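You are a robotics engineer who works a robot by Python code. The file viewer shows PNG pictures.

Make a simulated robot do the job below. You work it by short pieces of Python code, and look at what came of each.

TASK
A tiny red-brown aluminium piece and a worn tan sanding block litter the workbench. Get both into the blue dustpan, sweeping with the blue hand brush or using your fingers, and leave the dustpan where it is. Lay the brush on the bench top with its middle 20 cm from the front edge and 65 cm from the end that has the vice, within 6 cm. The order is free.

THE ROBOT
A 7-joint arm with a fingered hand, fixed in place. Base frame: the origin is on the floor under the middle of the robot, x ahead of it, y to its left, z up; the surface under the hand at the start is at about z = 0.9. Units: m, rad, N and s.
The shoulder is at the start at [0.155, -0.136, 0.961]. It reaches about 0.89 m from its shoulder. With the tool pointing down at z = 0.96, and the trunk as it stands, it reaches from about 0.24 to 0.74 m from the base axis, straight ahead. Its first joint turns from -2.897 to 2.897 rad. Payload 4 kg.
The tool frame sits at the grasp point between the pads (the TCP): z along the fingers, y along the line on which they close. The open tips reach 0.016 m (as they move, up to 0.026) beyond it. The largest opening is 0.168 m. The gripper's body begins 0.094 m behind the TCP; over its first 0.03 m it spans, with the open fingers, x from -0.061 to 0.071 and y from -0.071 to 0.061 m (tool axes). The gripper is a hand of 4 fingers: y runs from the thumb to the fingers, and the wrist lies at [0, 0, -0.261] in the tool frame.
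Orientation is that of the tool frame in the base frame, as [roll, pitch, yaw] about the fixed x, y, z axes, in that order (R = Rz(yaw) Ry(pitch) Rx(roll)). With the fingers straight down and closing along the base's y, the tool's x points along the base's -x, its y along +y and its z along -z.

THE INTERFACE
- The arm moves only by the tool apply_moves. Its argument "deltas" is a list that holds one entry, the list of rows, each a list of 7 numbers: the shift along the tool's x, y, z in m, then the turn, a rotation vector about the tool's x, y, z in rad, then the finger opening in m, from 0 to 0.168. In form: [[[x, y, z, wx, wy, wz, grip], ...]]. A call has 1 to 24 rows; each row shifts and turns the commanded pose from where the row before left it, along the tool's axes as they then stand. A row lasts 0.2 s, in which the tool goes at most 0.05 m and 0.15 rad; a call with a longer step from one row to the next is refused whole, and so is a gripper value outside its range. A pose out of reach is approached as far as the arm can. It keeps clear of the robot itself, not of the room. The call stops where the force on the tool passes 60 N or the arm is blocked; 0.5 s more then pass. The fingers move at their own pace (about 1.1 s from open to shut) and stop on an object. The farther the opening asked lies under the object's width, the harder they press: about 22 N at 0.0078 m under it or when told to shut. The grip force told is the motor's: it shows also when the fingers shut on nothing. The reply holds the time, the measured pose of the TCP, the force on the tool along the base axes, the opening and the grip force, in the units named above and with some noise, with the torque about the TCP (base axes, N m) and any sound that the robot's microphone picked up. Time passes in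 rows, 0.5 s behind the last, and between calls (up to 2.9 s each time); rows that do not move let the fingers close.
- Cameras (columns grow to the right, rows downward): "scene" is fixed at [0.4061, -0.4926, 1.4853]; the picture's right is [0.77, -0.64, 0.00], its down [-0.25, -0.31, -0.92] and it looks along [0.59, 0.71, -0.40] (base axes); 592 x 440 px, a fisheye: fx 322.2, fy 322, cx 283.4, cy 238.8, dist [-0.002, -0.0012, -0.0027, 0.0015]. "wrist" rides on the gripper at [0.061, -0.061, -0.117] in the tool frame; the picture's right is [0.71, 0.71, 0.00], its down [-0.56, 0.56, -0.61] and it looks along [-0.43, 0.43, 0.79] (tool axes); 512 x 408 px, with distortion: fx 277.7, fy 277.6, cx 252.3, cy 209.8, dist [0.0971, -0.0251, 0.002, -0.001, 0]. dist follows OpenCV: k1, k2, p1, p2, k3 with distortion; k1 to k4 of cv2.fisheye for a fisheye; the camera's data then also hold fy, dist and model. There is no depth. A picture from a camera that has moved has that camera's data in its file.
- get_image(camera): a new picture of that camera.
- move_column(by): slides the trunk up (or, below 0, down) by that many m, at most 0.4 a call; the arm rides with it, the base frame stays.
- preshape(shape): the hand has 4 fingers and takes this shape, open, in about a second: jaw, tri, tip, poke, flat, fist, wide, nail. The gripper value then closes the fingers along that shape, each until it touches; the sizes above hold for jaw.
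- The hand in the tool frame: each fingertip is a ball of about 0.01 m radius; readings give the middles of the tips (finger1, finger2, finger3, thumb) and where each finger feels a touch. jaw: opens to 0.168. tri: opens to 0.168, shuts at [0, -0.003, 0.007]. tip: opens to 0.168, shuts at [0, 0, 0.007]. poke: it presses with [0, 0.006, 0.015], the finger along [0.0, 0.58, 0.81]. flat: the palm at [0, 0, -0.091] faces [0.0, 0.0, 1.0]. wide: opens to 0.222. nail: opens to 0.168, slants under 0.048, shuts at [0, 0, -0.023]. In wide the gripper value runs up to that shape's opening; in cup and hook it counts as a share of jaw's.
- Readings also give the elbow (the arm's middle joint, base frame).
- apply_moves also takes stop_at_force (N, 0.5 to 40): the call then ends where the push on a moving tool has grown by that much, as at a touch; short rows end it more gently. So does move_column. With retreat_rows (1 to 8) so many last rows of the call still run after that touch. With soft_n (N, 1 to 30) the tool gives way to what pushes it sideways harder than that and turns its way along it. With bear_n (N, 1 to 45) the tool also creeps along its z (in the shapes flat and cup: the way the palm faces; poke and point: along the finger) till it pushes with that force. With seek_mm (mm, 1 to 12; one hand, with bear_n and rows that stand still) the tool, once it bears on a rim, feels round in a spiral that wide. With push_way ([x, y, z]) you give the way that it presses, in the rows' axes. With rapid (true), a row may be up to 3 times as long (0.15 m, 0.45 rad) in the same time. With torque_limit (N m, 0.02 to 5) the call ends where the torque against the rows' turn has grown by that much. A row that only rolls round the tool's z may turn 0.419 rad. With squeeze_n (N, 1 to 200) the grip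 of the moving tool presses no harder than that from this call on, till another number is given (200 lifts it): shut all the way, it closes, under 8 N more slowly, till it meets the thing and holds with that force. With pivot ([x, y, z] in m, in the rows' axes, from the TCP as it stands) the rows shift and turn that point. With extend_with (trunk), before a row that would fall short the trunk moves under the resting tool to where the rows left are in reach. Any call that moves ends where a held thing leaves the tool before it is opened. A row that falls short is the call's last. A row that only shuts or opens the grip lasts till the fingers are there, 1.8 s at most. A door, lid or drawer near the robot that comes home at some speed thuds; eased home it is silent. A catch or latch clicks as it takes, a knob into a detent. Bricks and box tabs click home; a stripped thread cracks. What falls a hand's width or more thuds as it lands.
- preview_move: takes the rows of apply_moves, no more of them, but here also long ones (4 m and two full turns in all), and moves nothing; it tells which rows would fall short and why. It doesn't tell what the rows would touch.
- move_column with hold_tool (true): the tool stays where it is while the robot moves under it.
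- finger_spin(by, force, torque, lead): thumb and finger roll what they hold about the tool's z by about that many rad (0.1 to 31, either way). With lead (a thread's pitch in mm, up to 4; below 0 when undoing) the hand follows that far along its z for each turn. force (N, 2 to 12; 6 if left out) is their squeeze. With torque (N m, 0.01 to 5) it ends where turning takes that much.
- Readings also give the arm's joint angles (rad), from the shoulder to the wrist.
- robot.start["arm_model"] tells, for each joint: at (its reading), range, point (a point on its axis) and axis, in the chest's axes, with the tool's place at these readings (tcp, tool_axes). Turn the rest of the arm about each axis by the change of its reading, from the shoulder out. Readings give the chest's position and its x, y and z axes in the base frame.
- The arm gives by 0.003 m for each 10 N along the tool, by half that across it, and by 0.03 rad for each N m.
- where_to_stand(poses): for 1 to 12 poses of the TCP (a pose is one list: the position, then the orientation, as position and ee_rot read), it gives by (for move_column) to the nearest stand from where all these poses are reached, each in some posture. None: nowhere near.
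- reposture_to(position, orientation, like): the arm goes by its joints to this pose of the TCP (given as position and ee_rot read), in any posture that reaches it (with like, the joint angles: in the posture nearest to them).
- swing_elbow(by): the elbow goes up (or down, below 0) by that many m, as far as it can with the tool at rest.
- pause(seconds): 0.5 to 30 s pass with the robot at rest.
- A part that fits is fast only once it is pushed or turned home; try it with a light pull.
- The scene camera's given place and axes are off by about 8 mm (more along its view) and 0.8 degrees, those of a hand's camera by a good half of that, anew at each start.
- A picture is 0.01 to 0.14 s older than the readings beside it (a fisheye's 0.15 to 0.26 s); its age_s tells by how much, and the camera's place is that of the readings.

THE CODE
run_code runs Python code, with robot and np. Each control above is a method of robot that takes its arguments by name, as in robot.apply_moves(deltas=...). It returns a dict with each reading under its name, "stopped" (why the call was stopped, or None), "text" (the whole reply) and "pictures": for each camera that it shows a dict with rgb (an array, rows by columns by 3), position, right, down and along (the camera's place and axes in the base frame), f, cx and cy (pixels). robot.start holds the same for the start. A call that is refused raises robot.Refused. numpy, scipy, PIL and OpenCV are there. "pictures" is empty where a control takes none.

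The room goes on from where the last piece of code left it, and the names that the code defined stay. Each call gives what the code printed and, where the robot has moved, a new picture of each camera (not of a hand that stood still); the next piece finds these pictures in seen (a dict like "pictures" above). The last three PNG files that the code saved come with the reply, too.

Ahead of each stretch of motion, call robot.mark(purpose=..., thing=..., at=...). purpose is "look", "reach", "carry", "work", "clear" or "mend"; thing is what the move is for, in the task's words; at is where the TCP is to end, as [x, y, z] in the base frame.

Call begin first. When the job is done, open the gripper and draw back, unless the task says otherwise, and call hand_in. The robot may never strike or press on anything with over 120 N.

Request:
begin()

```text
The code runs in /workdir/runs/start0.
time_s: 0.0
position: [0.4338, -0.1422, 1.1501]
ee_rot: [3.141, 0.001, -3.141]
contact_force: [-0.6, -0.7, 0.0]
ft_torque: [0.02, 0.01, 0.02]
width: 0.1677
finger_force: 0.0
shape: jaw
fingertips: [[0.0929, 0.0006, 0.006], [-0.0008, 0.0929, 0.0067], [-0.093, 0.0001, 0.0069], [-0.0005, -0.0934, 0.0076]]
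joint angles: [0.958, -0.937, -0.096, 1.417, -0.002, 1.82, -1.59]
elbow: [0.1624, -0.1365, 1.3062]
trunk travel left (down, up): [-0.525, 0.065]
chest position: [-0.0008, -0.0005, 1.0412]
chest axes: [[1.0, -0.0002, 0.0], [0.0002, 1.0, 0.0], [0.0, 0.0, 1.0]]
at 0 s; pictures: scene, wrist
```

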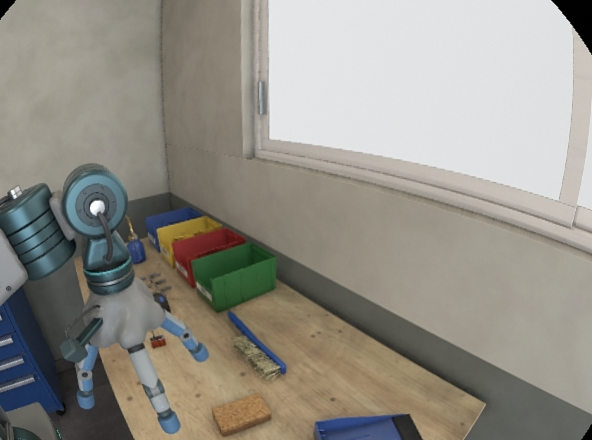

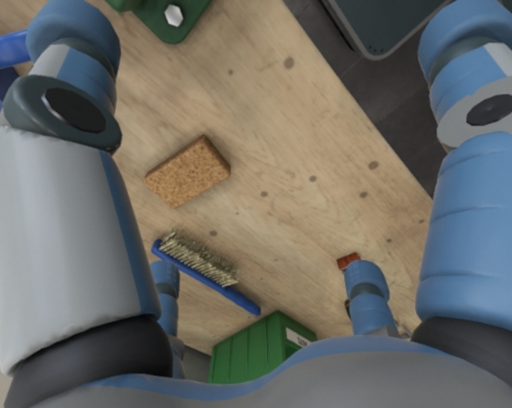

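```python
import cv2, json
from PIL import Image
s=robot.start
for k,v in s.items():
    if k!='pictures': print(k, v)
for c,p in s['pictures'].items():
    print(c,{k:(v if k!='rgb' else v.shape) for k,v in p.items()})
def save(p,name,sc=2,crop=None):
    im=p['rgb'] if isinstance(p,dict) else p
    if crop: im=im[crop[1]:crop[3],crop[0]:crop[2]]
    Image.fromarray(cv2.resize(im,None,fx=sc,fy=sc,interpolation=cv2.INTER_CUBIC)).save(name)
save(s['pictures']['scene'],'s0.png',3,(0,180,592,440))
save(s['pictures']['wrist'],'w0.png',2.5)
```

```text
stopped None
text time_s: 0.0
position: [0.4338, -0.1422, 1.1501]
ee_rot: [3.141, 0.001, -3.141]
contact_force: [-0.6, -0.7, 0.0]
ft_torque: [0.02, 0.01, 0.02]
width: 0.1677
finger_force: 0.0
shape: jaw
fingertips: [[0.0929, 0.0006, 0.006], [-0.0008, 0.0929, 0.0067], [-0.093, 0.0001, 0.0069], [-0.0005, -0.0934, 0.0076]]
joint angles: [0.958, -0.937, -0.096, 1.417, -0.002, 1.82, -1.59]
elbow: [0.1624, -0.1365, 1.3062]
trunk travel left (down, up): [-0.525, 0.065]
chest position: [-0.0008, -0.0005, 1.0412]
chest axes: [[1.0, -0.0002, 0.0], [0.0002, 1.0, 0.0], [0.0, 0.0, 1.0]]
time_s 0.0
position [0.4338, -0.1422, 1.1501]
ee_rot [3.141, 0.001, -3.141]
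contact_force [-0.6, -0.7, 0.0]
ft_torque [0.02, 0.01, 0.02]
width 0.1677
finger_force 0.0
shape jaw
fingertips [[0.0929, 0.0006, 0.006], [-0.0008, 0.0929, 0.0067], [-0.093, 0.0001, 0.0069], [-0.0005, -0.0934, 0.0076]]
joint angles [0.958, -0.937, -0.096, 1.417, -0.002, 1.82, -1.59]
elbow [0.1624, -0.1365, 1.3062]
trunk travel left (down, up) [-0.525, 0.065]
chest position [-0.0008, -0.0005, 1.0412]
chest axes [[1.0, -0.0002, 0.0], [0.0002, 1.0, 0.0], [0.0, 0.0, 1.0]]
arm_model {'at': [0.95836, -0.93777, -0.09669, 1.41738, -0.00105, 1.8209, -1.59017], 'range': [[-2.86234, 2.86234], [-2.35619, 2.35619], [-1.46608, 2.05949], [0.03491, 2.56563], [-1.46608, 1.46608], [-2.00713, 2.00713], [-3.00197, 3.00197]], 'point': [[0.06, 0.0, -0.1597], [0.1554, -0.1358, -0.0797], [0.1554, -0.1358, 0.0001], [0.1659, -0.136, 0.2646], [0.3619, -0.1401, 0.3518], [0.4344, -0.1415, 0.3703], [0.4344, -0.1415, 0.3003]], 'axis': [[0.0, 0.0, -1.0], [0.0, 0.0, -1.0], [0.0206, 0.9998, 0.0], [0.0206, 0.9998, 0.0], [0.2475, -0.0051, -0.9689], [0.0196, 0.9998, -0.0003], [0.0001, -0.0003, -1.0]], 'slides': [False, False, False, False, False, False, False], 'tcp': [0.4344, -0.1415, 0.1095], 'tool_axes': [[-1.0, 0.0002, -0.0001], [0.0002, 1.0, -0.0003], [0.0001, -0.0003, -1.0]]}
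scene {'position': array([ 0.4061, -0.4926,  1.4853]), 'right': array([ 0.7696, -0.6385,  0.    ]), 'down': array([-0.2538, -0.3059, -0.9176]), 'along': array([ 0.5859,  0.7062, -0.3974]), 'f': 322.2, 'cx': 283.4, 'cy': 238.8, 'fy': 322.0, 'dist': array([-0.002 , -0.0012, -0.0027,  0.0015]), 'model': 'fisheye', 'age_s': 0.185, 'rgb': (440, 592, 3)}
wrist {'position': array([ 0.3733, -0.2024,  1.2671]), 'right': array([-7.068e-01,  7.074e-01,  1.000e-04]), 'down': array([0.5583, 0.5577, 0.6142]), 'along': array([ 0.4344,  0.4342, -0.7891]), 'f': 277.7, 'cx': 252.3, 'cy': 209.8, 'fy': 277.6, 'dist': array([ 0.0971, -0.0251,  0.002 , -0.001 ,  0.    ]), 'model': 'radial', 'age_s': 0.029, 'rgb': (408, 512, 3)}
at 0 s; pictures: s0.png, w0.png
```

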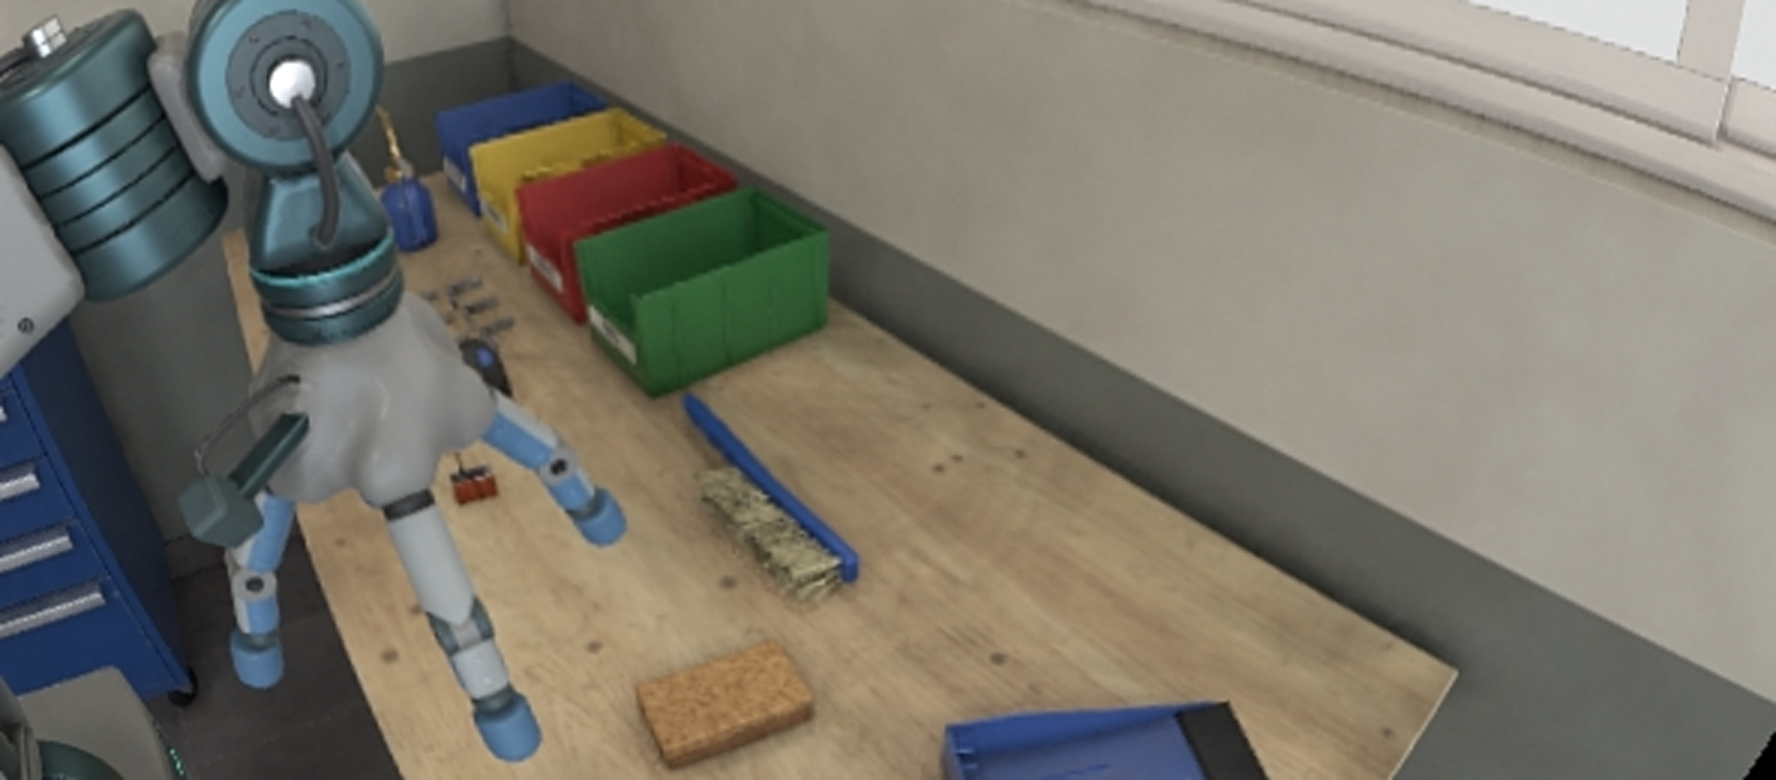

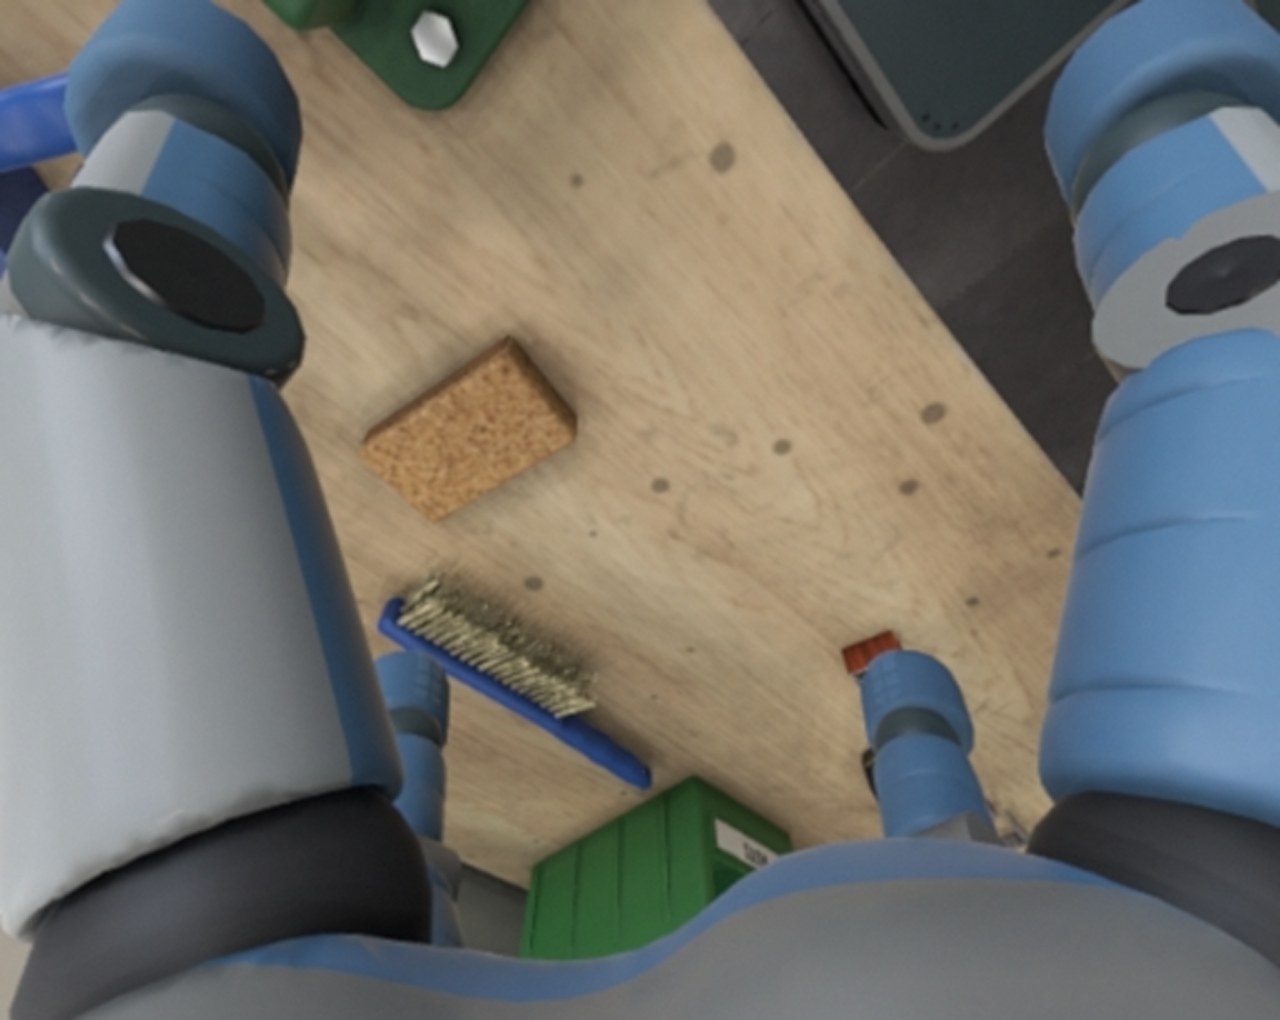

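```python
from scipy.spatial.transform import Rotation as Rot
def ray(p,u,v):
    K=np.array([[p['f'],0,p['cx']],[0,p['fy'],p['cy']],[0,0,1.]])
    pt=np.array([[[u,v]]],float)
    if p['model']=='fisheye':
        n=cv2.fisheye.undistortPoints(pt,K,np.array(p['dist'],float))[0,0]
    else:
        n=cv2.undistortPointsIter(pt,K,np.array(p['dist'],float),None,None,(cv2.TERM_CRITERIA_COUNT|cv2.TERM_CRITERIA_EPS,100,1e-9))[0,0]
    d=n[0]*np.array(p['right'])+n[1]*np.array(p['down'])+np.array(p['along'])
    return np.array(p['position']),d/np.linalg.norm(d)
def onz(p,u,v,z=0.9):
    o,d=ray(p,u,v); return o+d*(z-o[2])/d[2]
def proj(p,X):
    X=np.atleast_2d(X)-np.array(p['position'])
    c=np.stack([X@p['right'],X@p['down'],X@p['along']],1)
    k=p['dist']
    if p['model']=='fisheye':
        r=np.hypot(c[:,0],c[:,1]); th=np.arctan2(r,c[:,2])
        td=th*(1+k[0]*th**2+k[1]*th**4+k[2]*th**6+k[3]*th**8)
        x=c[:,0]/np.maximum(r,1e-9)*td; y=c[:,1]/np.maximum(r,1e-9)*td
        bad=th>1.4
    else:
        a=c[:,0]/c[:,2]; b=c[:,1]/c[:,2]; r2=a*a+b*b
        f=1+k[0]*r2+k[1]*r2**2+k[4]*r2**3
        x=a*f+2*k[2]*a*b+k[3]*(r2+2*a*a); y=b*f+k[2]*(r2+2*b*b)+2*k[3]*a*b
        bad=(c[:,2]<=0)|(r2>2.5)
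    uv=np.stack([x*p['f']+p['cx'],y*p['fy']+p['cy']],1); uv[bad]=-1000
    return uv
def tri(obs):
    A=np.zeros((3,3));b=np.zeros(3);rs=[]
    for p,u,v in obs:
        o,d=ray(p,u,v); M=np.eye(3)-np.outer(d,d); A+=M;b+=M@o; rs.append((o,M))
    X=np.linalg.solve(A,b); return X,[round(float(np.linalg.norm(M@(X-o))),4) for o,M in rs]
def top(p,name,xr=(0.2,1.2),yr=(-0.7,0.7),z=0.9,res=0.001,grid=0.1):
    # picture: up = +x, left = +y
    xs=np.arange(xr[1],xr[0],-res); ys=np.arange(yr[1],yr[0],-res)
    X,Y=np.meshgrid(xs,ys,indexing='ij')
    uv=proj(p,np.stack([X.ravel(),Y.ravel(),np.full(X.size,z)],1)).astype(np.float32)
    im=cv2.remap(p['rgb'],uv[:,0].reshape(X.shape),uv[:,1].reshape(X.shape),cv2.INTER_CUBIC)
    im=np.ascontiguousarray(im)
    if grid:
        ov=im.copy()
        for gx in np.arange(np.ceil(xr[0]/grid)*grid,xr[1],grid):
            r=int(round((xr[1]-gx)/res)); cv2.line(ov,(0,r),(im.shape[1],r),(255,255,255),1); cv2.putText(im,'%.2f'%gx,(2,r-2),0,0.45,(255,255,0),1); cv2.putText(ov,'%.2f'%gx,(2,r-2),0,0.45,(255,255,0),1)
        for gy in np.arange(np.ceil(yr[0]/grid)*grid,yr[1],grid):
            c=int(round((yr[1]-gy)/res)); cv2.line(ov,(c,0),(c,im.shape[0]),(255,255,255),1); cv2.putText(im,'%.2f'%gy,(c+2,12),0,0.45,(255,255,0),1); cv2.putText(ov,'%.2f'%gy,(c+2,12),0,0.45,(255,255,0),1)
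        im=cv2.addWeighted(im,0.65,ov,0.35,0)
    if name: Image.fromarray(im).save(name)
    return im
S0=s['pictures']['scene'];W0=s['pictures']['wrist']
top(S0,'ts.png',xr=(0.2,1.2),yr=(-0.6,0.8));top(W0,'tw.png',xr=(0.2,1.2),yr=(-0.6,0.8))
sp=lambda x,y:((x+.5)/3-.5,(y+.5)/3-.5+180)
wp=lambda x,y:((x+.5)/2.5-.5,(y+.5)/2.5-.5)
for nm,a,b in [('knot',(728,582),(533,583)),('knot2',(594,647),(660,485)),('knot3',(389,656),(933,412)),('knot3b',(389,656),(908,487)),('brushtip',(688,398),(648,780))]:
    print(nm,tri([(S0,*sp(*a)),(W0,*wp(*b))]),onz(S0,*sp(*a)),onz(W0,*wp(*b)))
```

```text
knot (array([ 6.81431294e-01, -2.37036182e-04,  8.76955404e-01]), [0.0012, 0.0012]) [ 0.67195525 -0.01757568  0.9       ] [ 0.66203711 -0.01322893  0.9       ]
knot2 (array([0.55485865, 0.00671052, 0.86994209]), [0.0021, 0.0021]) [ 0.54919952 -0.01582948  0.9       ] [ 0.53933344 -0.01059988  0.9       ]
knot3 (array([0.39775211, 0.09540028, 0.86092982]), [0.0051, 0.0051]) [0.40275692 0.06069622 0.9       ] [0.3910247  0.06495459 0.9       ]
knot3b (array([0.41212673, 0.04479196, 0.94189007]), [0.0195, 0.0195]) [0.40275692 0.06069622 0.9       ] [0.42955198 0.10182692 0.9       ]
brushtip (array([0.79066444, 0.23710645, 0.88531201]), [0.0001, 0.0001]) [0.78121782 0.21915761 0.9       ] [0.7746588  0.22027926 0.9       ]
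at 0 s; pictures: ts.png, tw.png
```

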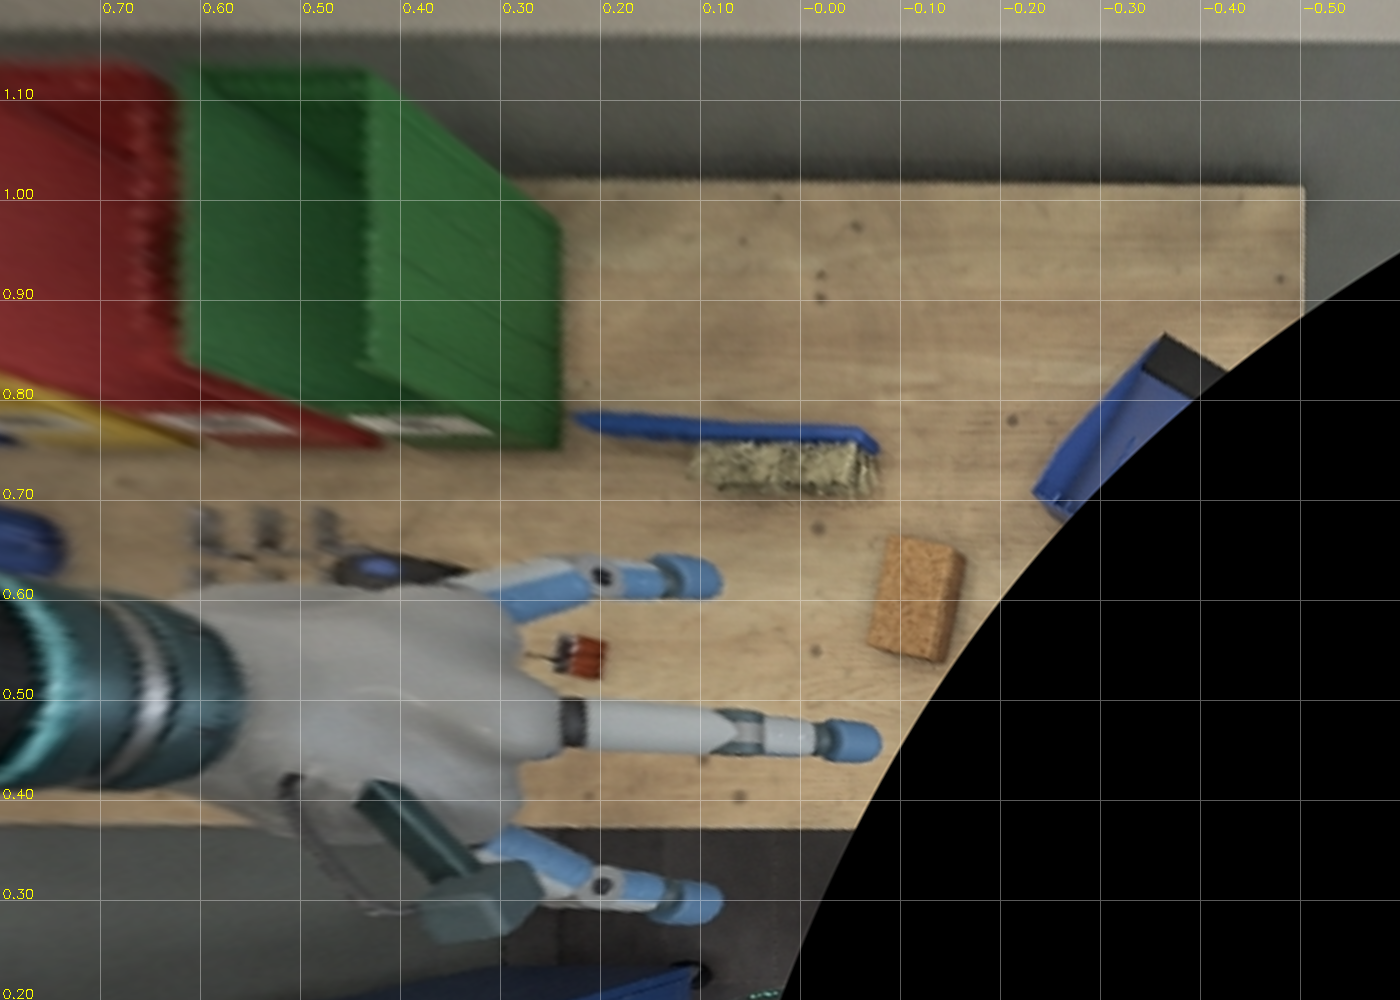

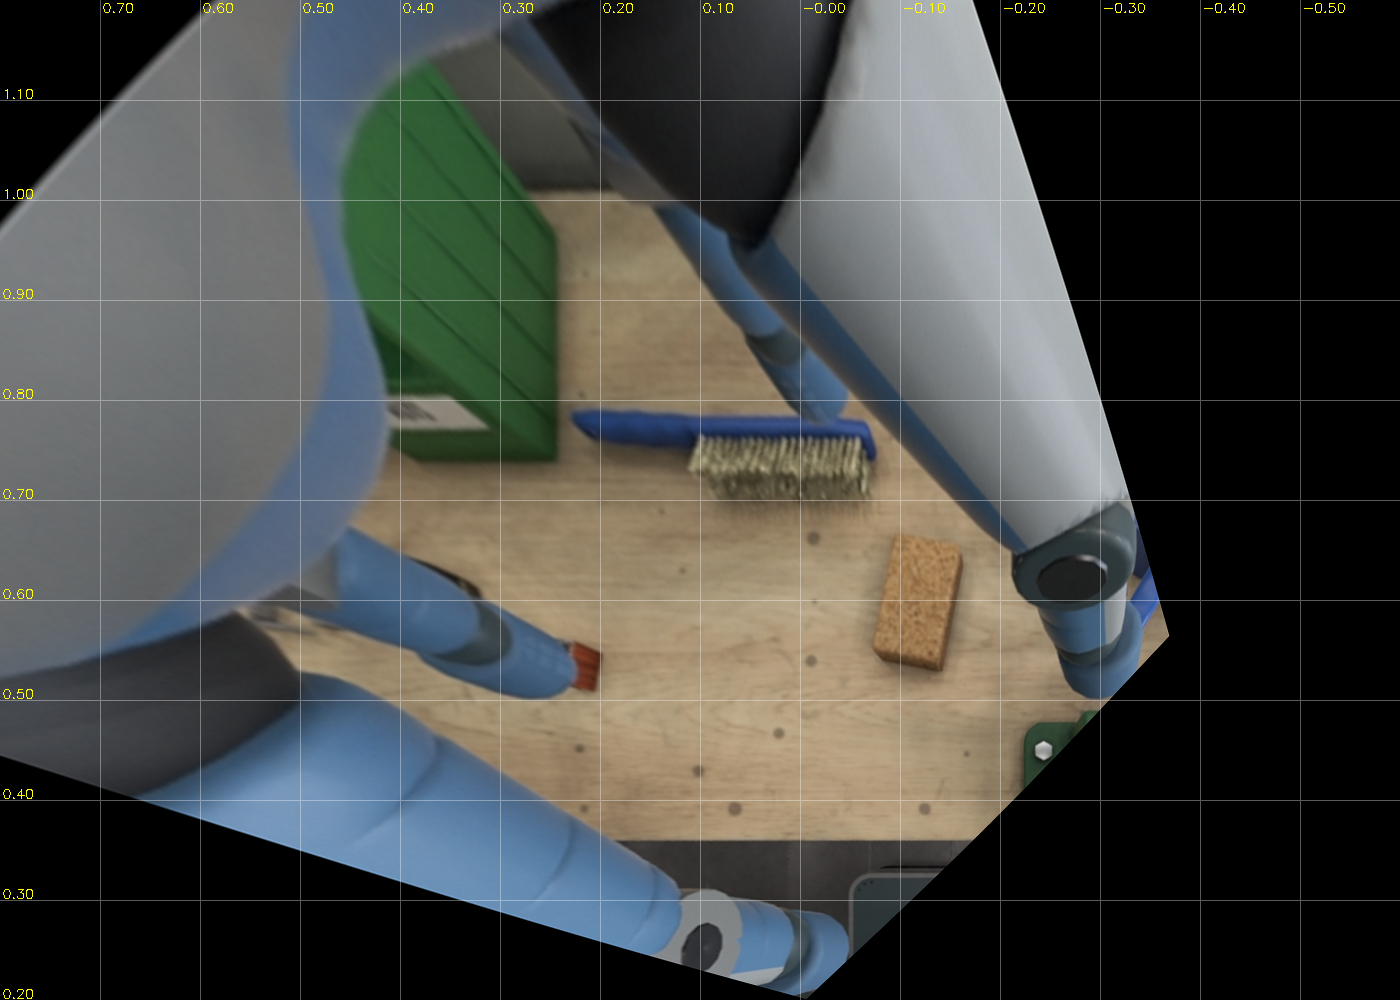

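```python
def grab(cam,n=6):
    ps=[]
    for i in range(n):
        r=robot.get_image(camera=cam)
        ps.append(r['pictures'][cam])
    p=dict(ps[-1]); p['rgb']=np.mean([q['rgb'].astype(float) for q in ps],0).round().astype(np.uint8)
    for k in ['position','right','down','along']: p[k]=np.mean([q[k] for q in ps],0)
    return p
S0=grab('scene');W0=grab('wrist')
save(S0,'a.png',14,(130,315,190,365));save(W0,'b.png',14,(320,235,390,300));save(S0,'c.png',5,(200,300,440,440))
```

```text
at 0 s; pictures: a.png, b.png, c.png
```

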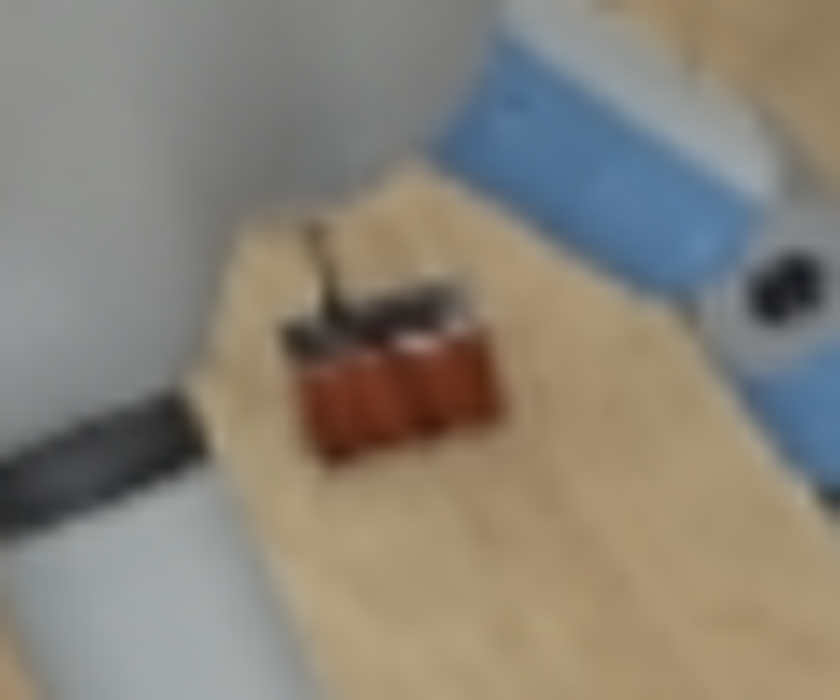

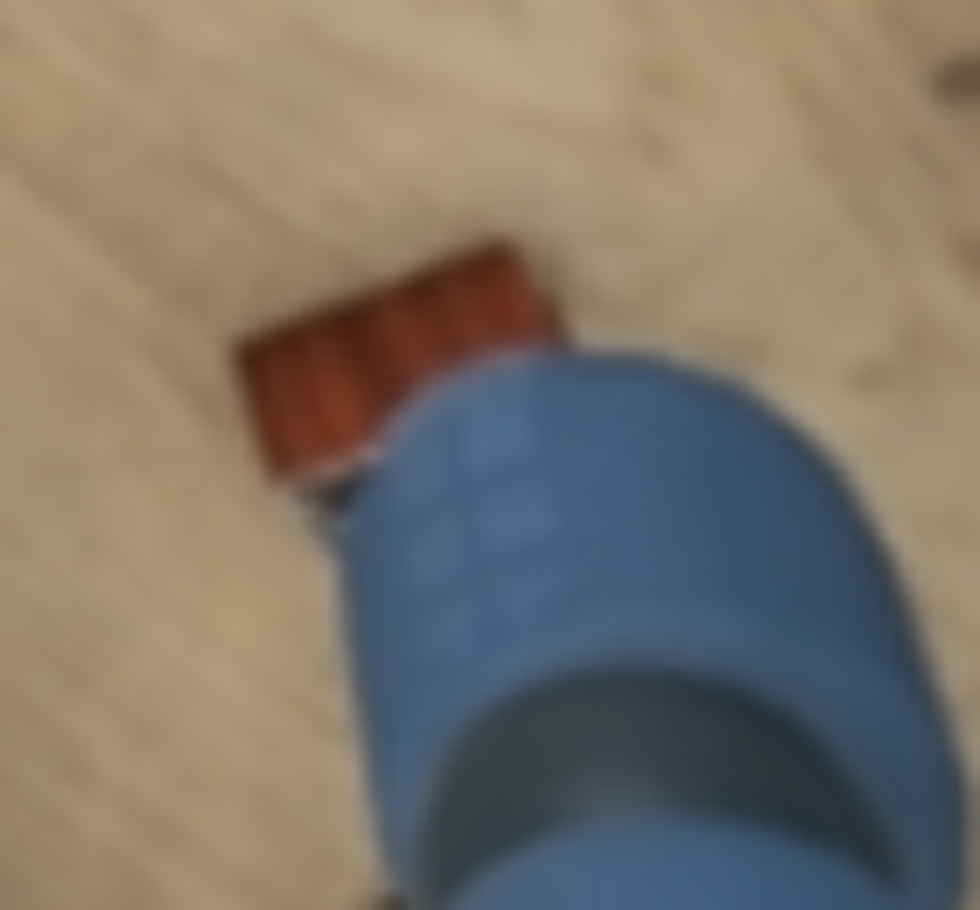

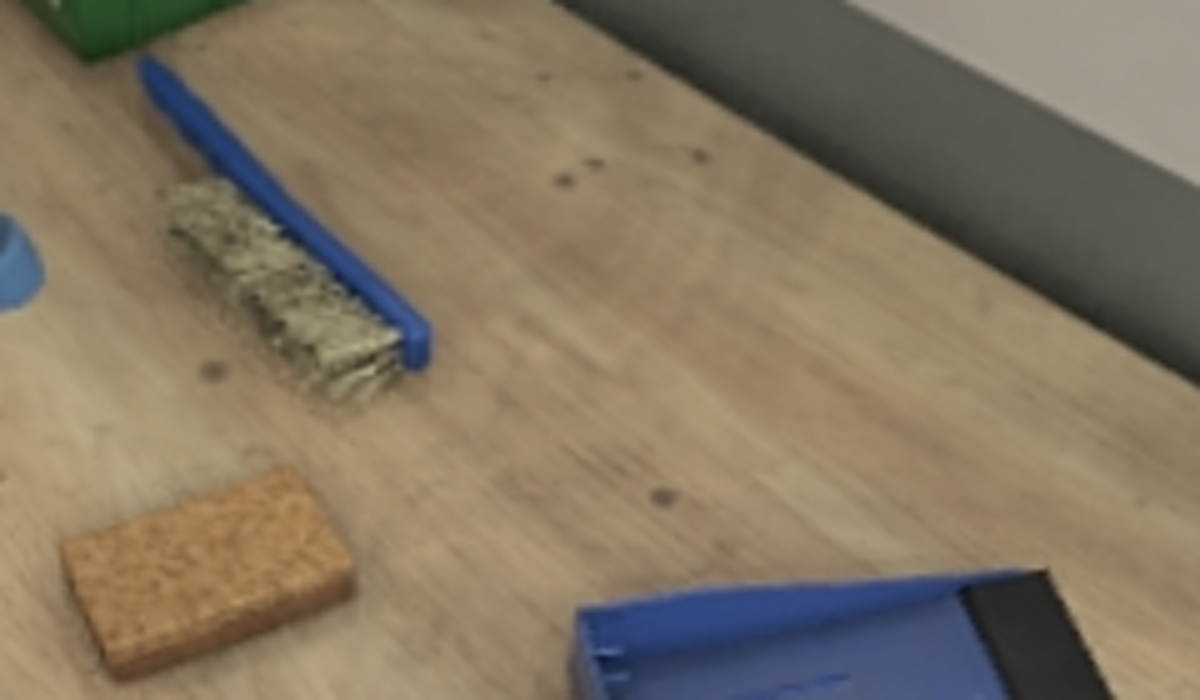

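```python
save(W0,'b.png',9,(135,125,245,220))
def Rdown(yaw):  # yaw (deg) about base z from the start orientation
    return Rot.from_euler('z',yaw,degrees=True)*Rot.from_matrix(np.diag([-1.,1,-1]))
last=s
def pose(r=None):
    r=r or last
    return np.array(r['position']),Rot.from_euler('xyz',r['ee_rot'])
def P(p,R): return [float(x) for x in p]+[float(x) for x in R.as_euler('xyz')]
for nm,p,y in [('block',(0.595,-0.12,0.92),-99),('pan',(0.71,-0.395,0.925),-124),('pan hi',(0.71,-0.395,1.05),-124),('brush',(0.76,0.05,0.92),0),('brush hi',(0.76,0.05,1.0),0),('red',(0.535,0.215,0.915),0)]:
    p0,R0=pose(); R=Rdown(y)
    row=list(R0.inv().apply(np.array(p)-p0))+list((R0.inv()*R).as_rotvec())+[0.15]
    print(nm,robot.preview_move(deltas=[[[float(x) for x in row]]])['text'])
    print('   ',robot.where_to_stand(poses=[P(p,R)])['text'])
```

```text
block every row is in reach
fingertips at the last pose, as now bent (base frame): [[0.61, -0.028, 0.913], [0.687, -0.134, 0.913], [0.581, -0.212, 0.913], [0.504, -0.105, 0.913]]
    by: 0.0
pan would fall short: row 1 (row 1: the arm can't take that pose from this posture; short by 0.088 m and 0.436 rad; no clear posture reaches the last pose from here; it does with the tool turned by [-0.14, -0.209, 0.0] rad about the base axes; with extend_with the robot looks for a place from which the rows are in reach)
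fingertips at the last pose, as now bent (base frame): [[0.762, -0.318, 0.918], [0.787, -0.447, 0.918], [0.658, -0.472, 0.918], [0.633, -0.343, 0.918]]
    by: None
pan hi would fall short: row 1 (row 1: joint 6 at its end (1 is at the shoulder); short by 0.141 m and 0.785 rad; no clear posture reaches the last pose from here; it does with the tool turned by [-0.297, -0.436, 0.0] rad about the base axes; with extend_with the robot looks for a place from which the rows are in reach)
fingertips at the last pose, as now bent (base frame): [[0.762, -0.318, 1.043], [0.787, -0.447, 1.043], [0.658, -0.472, 1.043], [0.633, -0.343, 1.043]]
    by: None
brush every row is in reach
fingertips at the last pose, as now bent (base frame): [[0.668, 0.05, 0.913], [0.761, 0.143, 0.913], [0.854, 0.05, 0.913], [0.761, -0.043, 0.913]]
    by: None
brush hi would fall short: row 1 (row 1: the arm can't take that pose from this posture; short by 0.042 m and 0.0 rad; no clear posture reaches the last pose from here; it does with the tool turned by [0.0, -0.262, 0.0] rad about the base axes; with extend_with the robot looks for a place from which the rows are in reach)
fingertips at the last pose, as now bent (base frame): [[0.668, 0.05, 0.993], [0.761, 0.143, 0.993], [0.854, 0.05, 0.993], [0.761, -0.043, 0.993]]
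    by: None
red every row is in reach
fingertips at the last pose, as now bent (base frame): [[0.443, 0.215, 0.908], [0.536, 0.308, 0.908], [0.629, 0.215, 0.908], [0.536, 0.122, 0.908]]
    by: 0.0
at 0 s; pictures: scene, wrist, b.png
```

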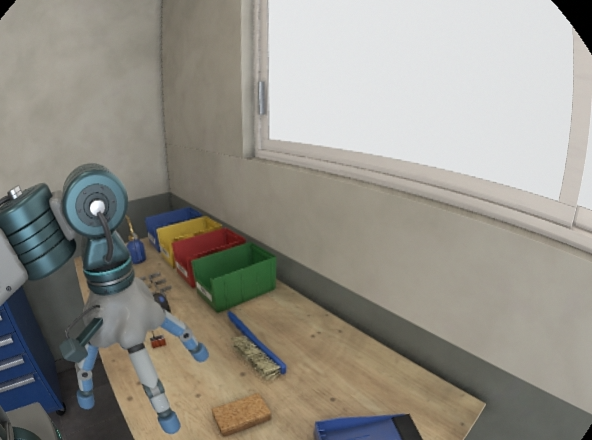

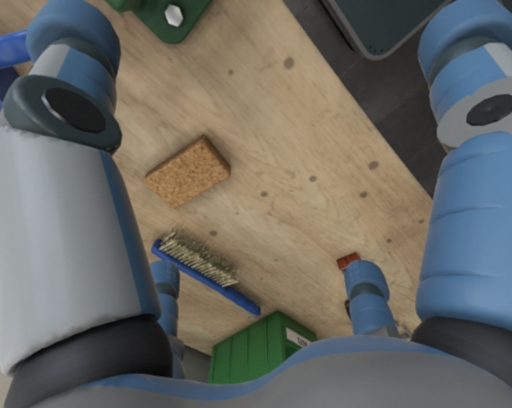

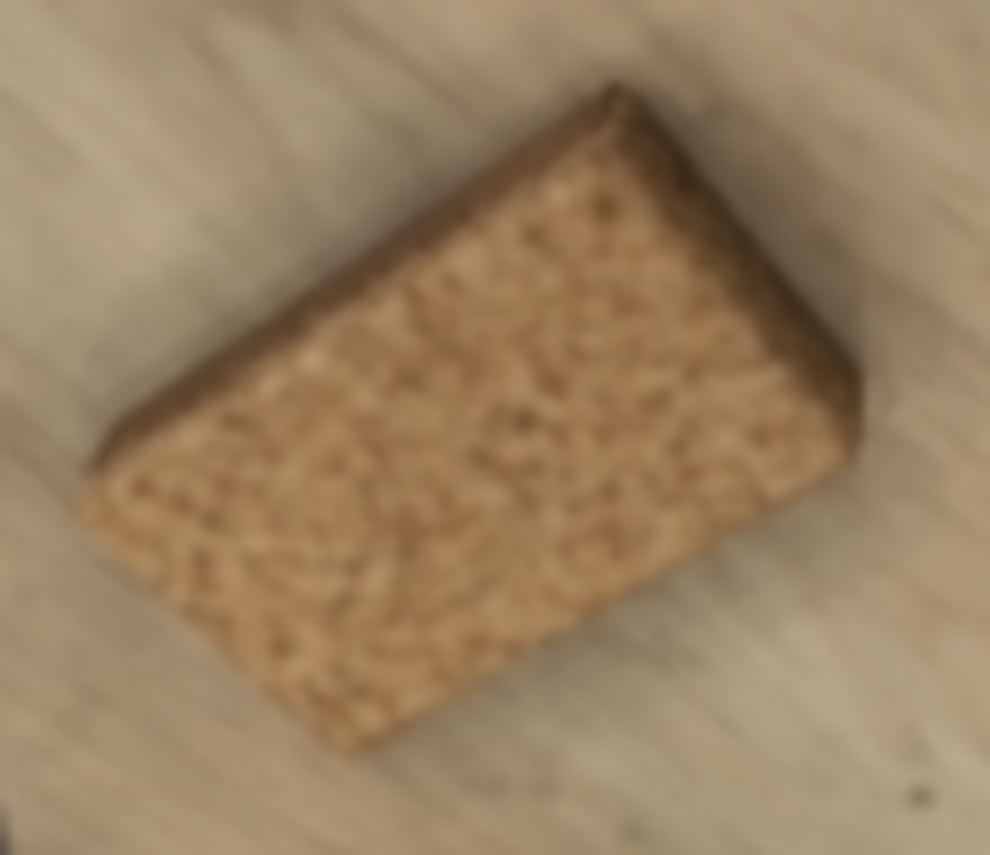

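```python
from scipy.spatial.transform import Slerp
from scipy.interpolate import PchipInterpolator
grip=0.168
def plan(wps,v=0.035,w=0.12,start=None,g0=None,nmin=2,ease=True):
    """wps: list of (pos,R,grip). smooth path through them, as rows in the tool frame"""
    p0,R0=start or pose(); g0=grip if g0 is None else g0
    ps=[p0]+[np.array(a[0],float) for a in wps]; Rs=[R0]+[a[1] for a in wps]; gs=[g0]+[a[2] for a in wps]
    T=[0]
    for i in range(1,len(ps)):
        T.append(T[-1]+max(np.linalg.norm(ps[i]-ps[i-1])/v,(Rs[i-1].inv()*Rs[i]).magnitude()/w,0.3))
    T=np.array(T)
    fp=PchipInterpolator(T,np.array(ps)); fr=Slerp(T,Rot.concatenate(Rs))
    n=max(nmin,int(np.ceil(T[-1]))+(1 if ease else 0))
    while True:
        wt=np.ones(n)
        if ease and n>=4: wt[0]=wt[-1]=0.5
        ts=np.clip(np.cumsum(wt)/wt.sum()*T[-1],0,T[-1])
        rows=[];p,R=p0,R0;pts=[]
        for t in ts:
            q=fp(t);Q=fr(t)
            rows.append([float(x) for x in list(R.inv().apply(q-p))+list((R.inv()*Q).as_rotvec())+[np.clip(np.interp(t,T,gs),0,0.168)]])
            p,R=q,Q;pts.append((q,Q))
        a=np.array(rows)
        if np.linalg.norm(a[:,:3],axis=1).max()<0.0495 and np.linalg.norm(a[:,3:6],axis=1).max()<0.148: break
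        n+=1
    plan.pts=pts
    return rows
def show(r):
    print(r['text'])
def run(rows,**kw):
    global last,grip
    r=robot.apply_moves(deltas=[rows],**kw); last=r; grip=rows[-1][6]; show(r); return r
def prev(rows):
    print(len(rows),'rows:',robot.preview_move(deltas=[rows])['text'])
rows=plan([((0.54,-0.125,1.10),Rdown(-100),0.168)],w=0.14)
prev(rows)
robot.mark(purpose='reach',thing='sanding block',at=[0.595,-0.12,0.922])
run(rows)
W1=grab('wrist');S1=grab('scene')
save(W1,'w1.png',2.5);top(W1,'tw.png',xr=(0.25,1.1),yr=(-0.7,0.15),res=0.0008,grid=0.05);save(S1,'a.png',10,(110,270,210,370))
```

```text
14 rows: every row is in reach
fingertips at the last pose, as now bent (base frame): [[0.557, -0.033, 1.093], [0.632, -0.141, 1.093], [0.525, -0.216, 1.093], [0.449, -0.108, 1.093]]
time_s: 3.4
position: [0.5421, -0.1234, 1.1005]
ee_rot: [-3.141, 0.001, 1.393]
contact_force: [0.2, 0.2, -0.2]
ft_torque: [-0.02, 0.0, 0.0]
width: 0.1677
finger_force: 0.0
shape: jaw
fingertips: [[0.0929, 0.0006, 0.006], [-0.0008, 0.0929, 0.0067], [-0.093, 0.0001, 0.0069], [-0.0005, -0.0934, 0.0076]]
joint angles: [0.656, -0.59, 0.131, 1.339, -0.002, 1.676, 0.113]
elbow: [0.2623, -0.1069, 1.2965]
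joints allow a turn about the tool's z of: [3.142, -3.142]
trunk travel left (down, up): [-0.525, 0.065]
chest position: [-0.0004, 0.0002, 1.0397]
chest axes: [[1.0, 0.0, 0.0], [0.0, 1.0, -0.0002], [0.0, 0.0002, 1.0]]
at 3 s; pictures: scene, wrist, w1.png, tw.png, a.png
```

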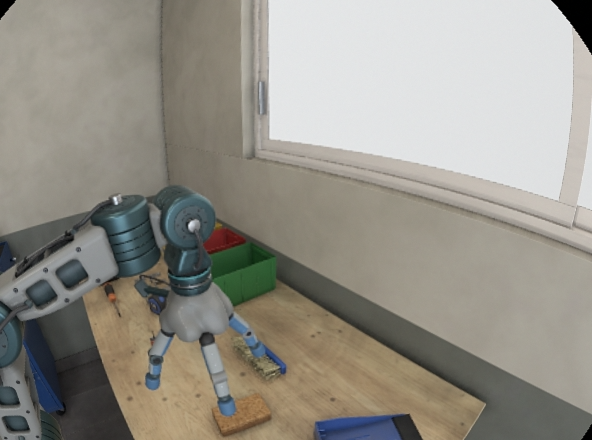

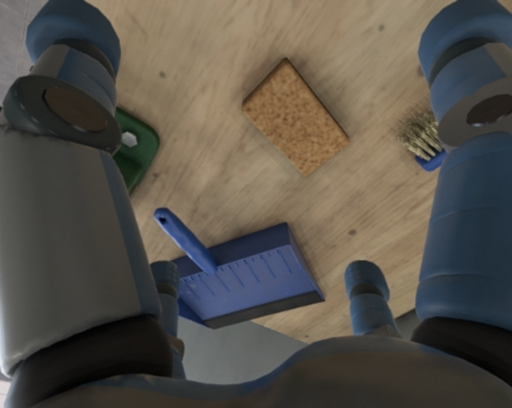

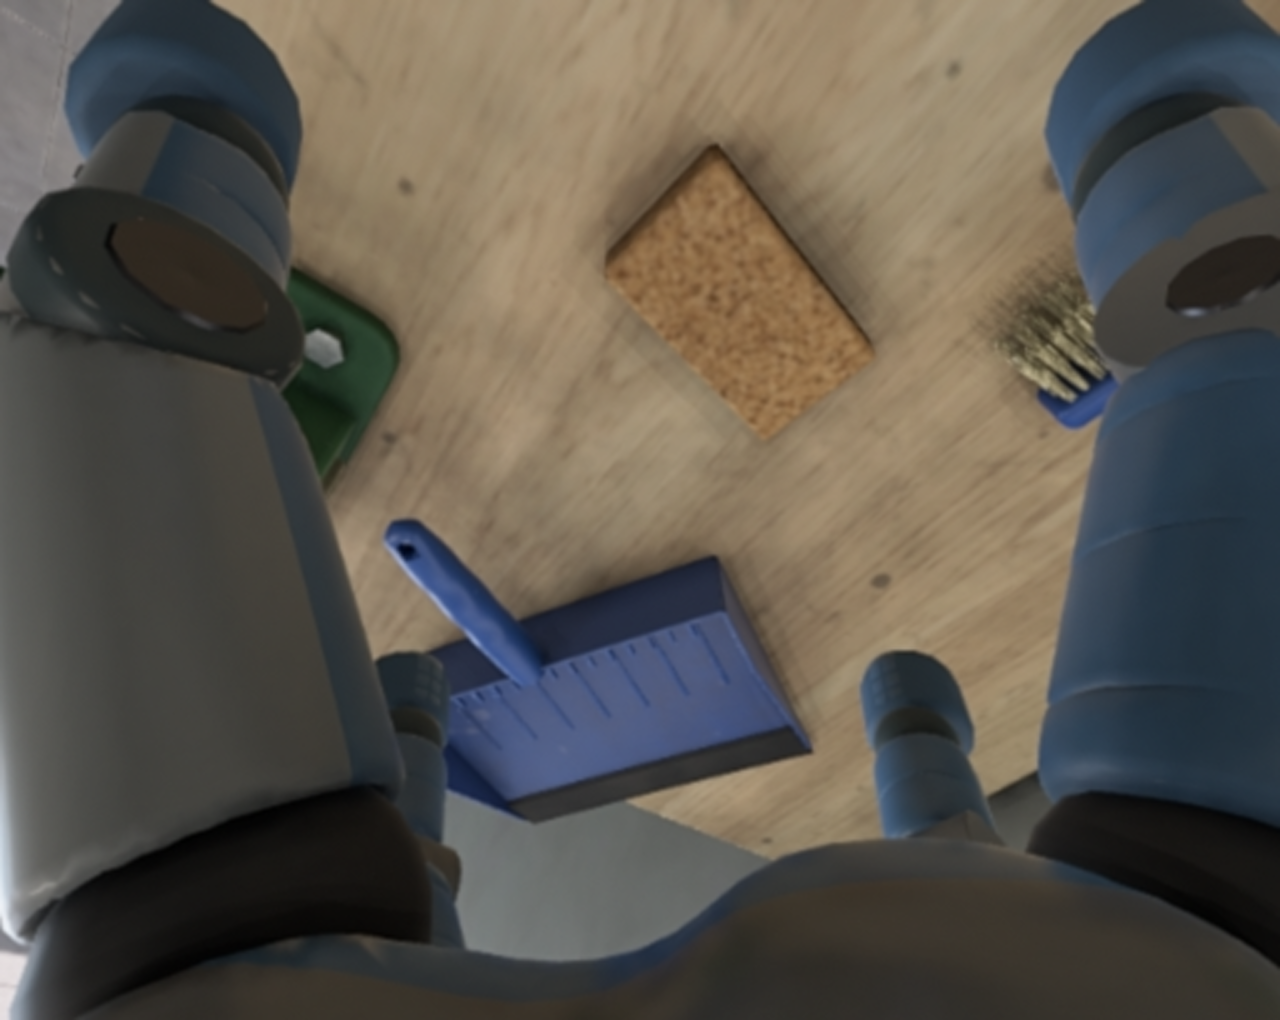

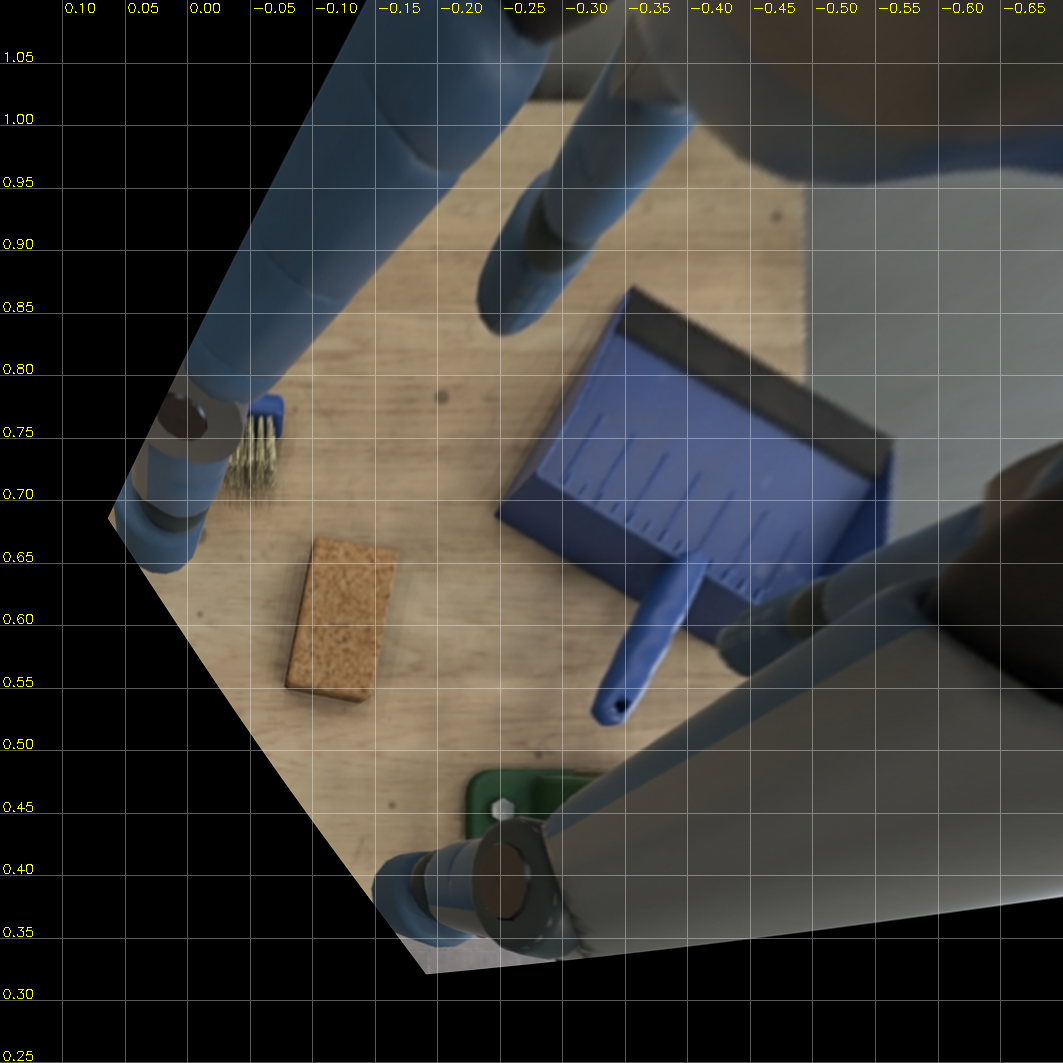

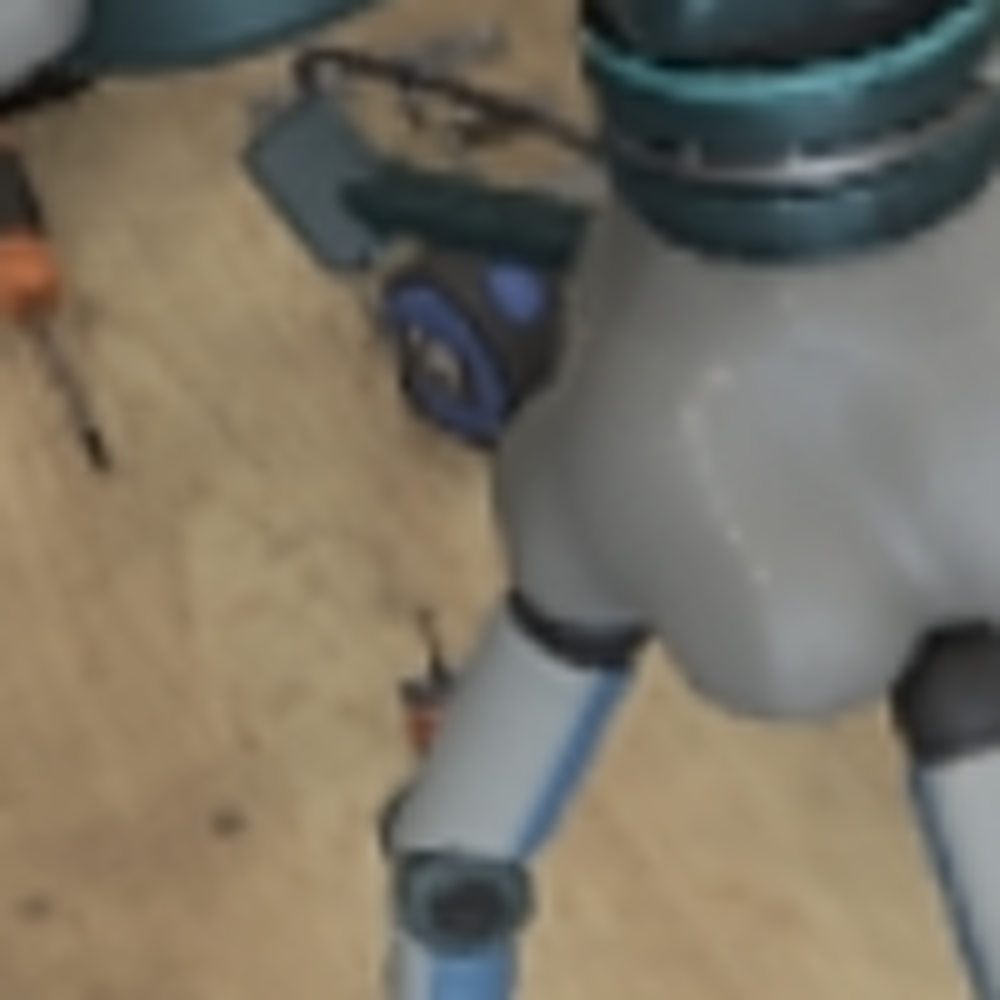

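```python
from scipy.optimize import least_squares
def blob(p,u,v,r=4):
    g=p['rgb'].astype(float).mean(2)
    for it in range(3):
        x0,y0=int(round(u)),int(round(v))
        w=g[y0-r:y0+r+1,x0-r:x0+r+1]; bg=np.median(np.r_[w[0],w[-1],w[:,0],w[:,-1]])
        d=np.clip(bg-w-0.35*(bg-w.min()),0,None); yy,xx=np.mgrid[-r:r+1,-r:r+1]
        u=x0+(d*xx).sum()/d.sum(); v=y0+(d*yy).sum()/d.sum()
    return u,v
views={'S':S0,'W0':W0,'W1':W1}
obs={ # table-plane knots
'A':[('W1',*blob(W1,*wp(405,187))),('W0',*blob(W0,*wp(576,181)))],
'B':[('W1',*blob(W1,*wp(953,69))),('W0',*blob(W0,*wp(660,485),5)),('S',*blob(S0,*sp(594,647)))],
'C':[('W1',*blob(W1,*wp(880,581),5)),('S',*blob(S0,*sp(998,658)))],
'D':[('W1',*blob(W1,*wp(766,841),3)),('S',*blob(S0,*sp(1387,733),3))],
'E':[('W0',*blob(W0,*wp(533,583),5)),('S',*blob(S0,*sp(728,582)))],
'F':[('W0',*blob(W0,*wp(933,412),7)),('S',*blob(S0,*sp(389,656)))],
'G':[('W0',*blob(W0,*wp(1053,553))),('S',*blob(S1,113.3,360.3,3))],
'H':[('W0',*blob(W0,*wp(972,601))),('S',*blob(S1,132.3,351.9,3))],
'I':[('W0',*blob(W0,*wp(782,446),5)),('S',*blob(S1,*proj(S1,[0.478,0.018,0.9])[0],3))],
'panlip':[('W1',*wp(812,750)),('S',200+1047/5-.4,300+570/5-.4)],
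}
free={'bolt':[('W1',*wp(323,347)),('W0',*wp(435,38))],
 'pantop':[('W1',*wp(724,612)),('S',200+580/5-.4,300+610/5-.4)],
}
def corr(p,c):
    q=dict(p); A=np.array([p['right'],p['down'],p['along']]).T
    B=A@Rot.from_rotvec(c[3:6]).as_matrix()
    q['position']=np.array(p['position'])+A@c[:3]; q['right'],q['down'],q['along']=B.T
    return q
def bundle(zprior=(0.9,0.01),verbose=True):
    names=list(obs);fn=list(free)
    x0=np.r_[np.zeros(12),0.9,np.concatenate([onz(views[obs[n][0][0]],*obs[n][0][1:])[:2] for n in names]),np.concatenate([tri([(views[a],u,v) for a,u,v in free[n]])[0] for n in fn])]
    def res(x):
        V={k:corr(p,x[:6] if k[0]=='S' else x[6:12]) for k,p in views.items()}
        r=list(x[:3]/0.006)+list(x[3:6]/0.01)+list(x[6:9]/0.003)+list(x[9:12]/0.006)+[(x[12]-zprior[0])/zprior[1]]
        for i,n in enumerate(names):
            X=np.r_[x[13+2*i:15+2*i],x[12]]
            for a,u,v in obs[n]: r+=list((proj(V[a],X)[0]-[u,v])/0.6)
        k=13+2*len(names)
        for i,n in enumerate(fn):
            for a,u,v in free[n]: r+=list((proj(V[a],x[k+3*i:k+3*i+3])[0]-[u,v])/0.8)
        return np.array(r)
    o=least_squares(res,x0,loss='soft_l1'); x=o.x
    if verbose:
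        print('scene',x[:6].round(4),'wrist',x[6:12].round(4),'z',x[12].round(4),'cost',o.cost)
        print(res(x)[13:].round(1))
        for i,n in enumerate(names): print(n,x[13+2*i:15+2*i].round(4))
        k=13+2*len(names)
        for i,n in enumerate(fn): print(n,x[k+3*i:k+3*i+3].round(4))
    return x[:6],x[6:12],x[12]
cS,cW,ZT=bundle()
save(W1,'a.png',8,(230,50,360,185));save(W1,'b.png',6,(145,200,335,340))
```

```text
scene [-0.0012 -0.0024 -0.001   0.0021 -0.0031 -0.0018] wrist [-0.0061 -0.0005  0.001  -0.0127 -0.0042 -0.0002] z 0.9054 cost 125.93844773817942
[  0.8   0.2   0.7  -0.8  -2.5  -1.4 -42.3  29.1  35.  -14.6   0.3   0.6
  -0.6   0.5  -0.1  -1.7   0.6  -0.2   0.1  -0.1   0.2  -0.1  -0.1   0.2
  -0.3   0.2  -0.    0.2  -0.2   0.2  -0.    0.2  -0.1   0.3  -0.1  -0.
  -0.2  -0.1   0.1   0.7  -0.5   0.2   0.1   0.2   0.2  -0.1   0.1   0.1
  -0.1   0.1]
A [ 0.4534 -0.1688]
B [ 0.6015 -0.0186]
C [ 0.7764 -0.21  ]
D [ 0.9202 -0.4773]
E [ 0.67   -0.0166]
F [0.4006 0.0605]
G [0.4013 0.2106]
H [0.4606 0.2158]
I [0.475  0.0171]
panlip [ 0.8649 -0.3619]
bolt [ 0.4518 -0.2422  0.927 ]
pantop [ 0.6831 -0.2513  0.9514]
at 3 s; pictures: a.png, b.png
```

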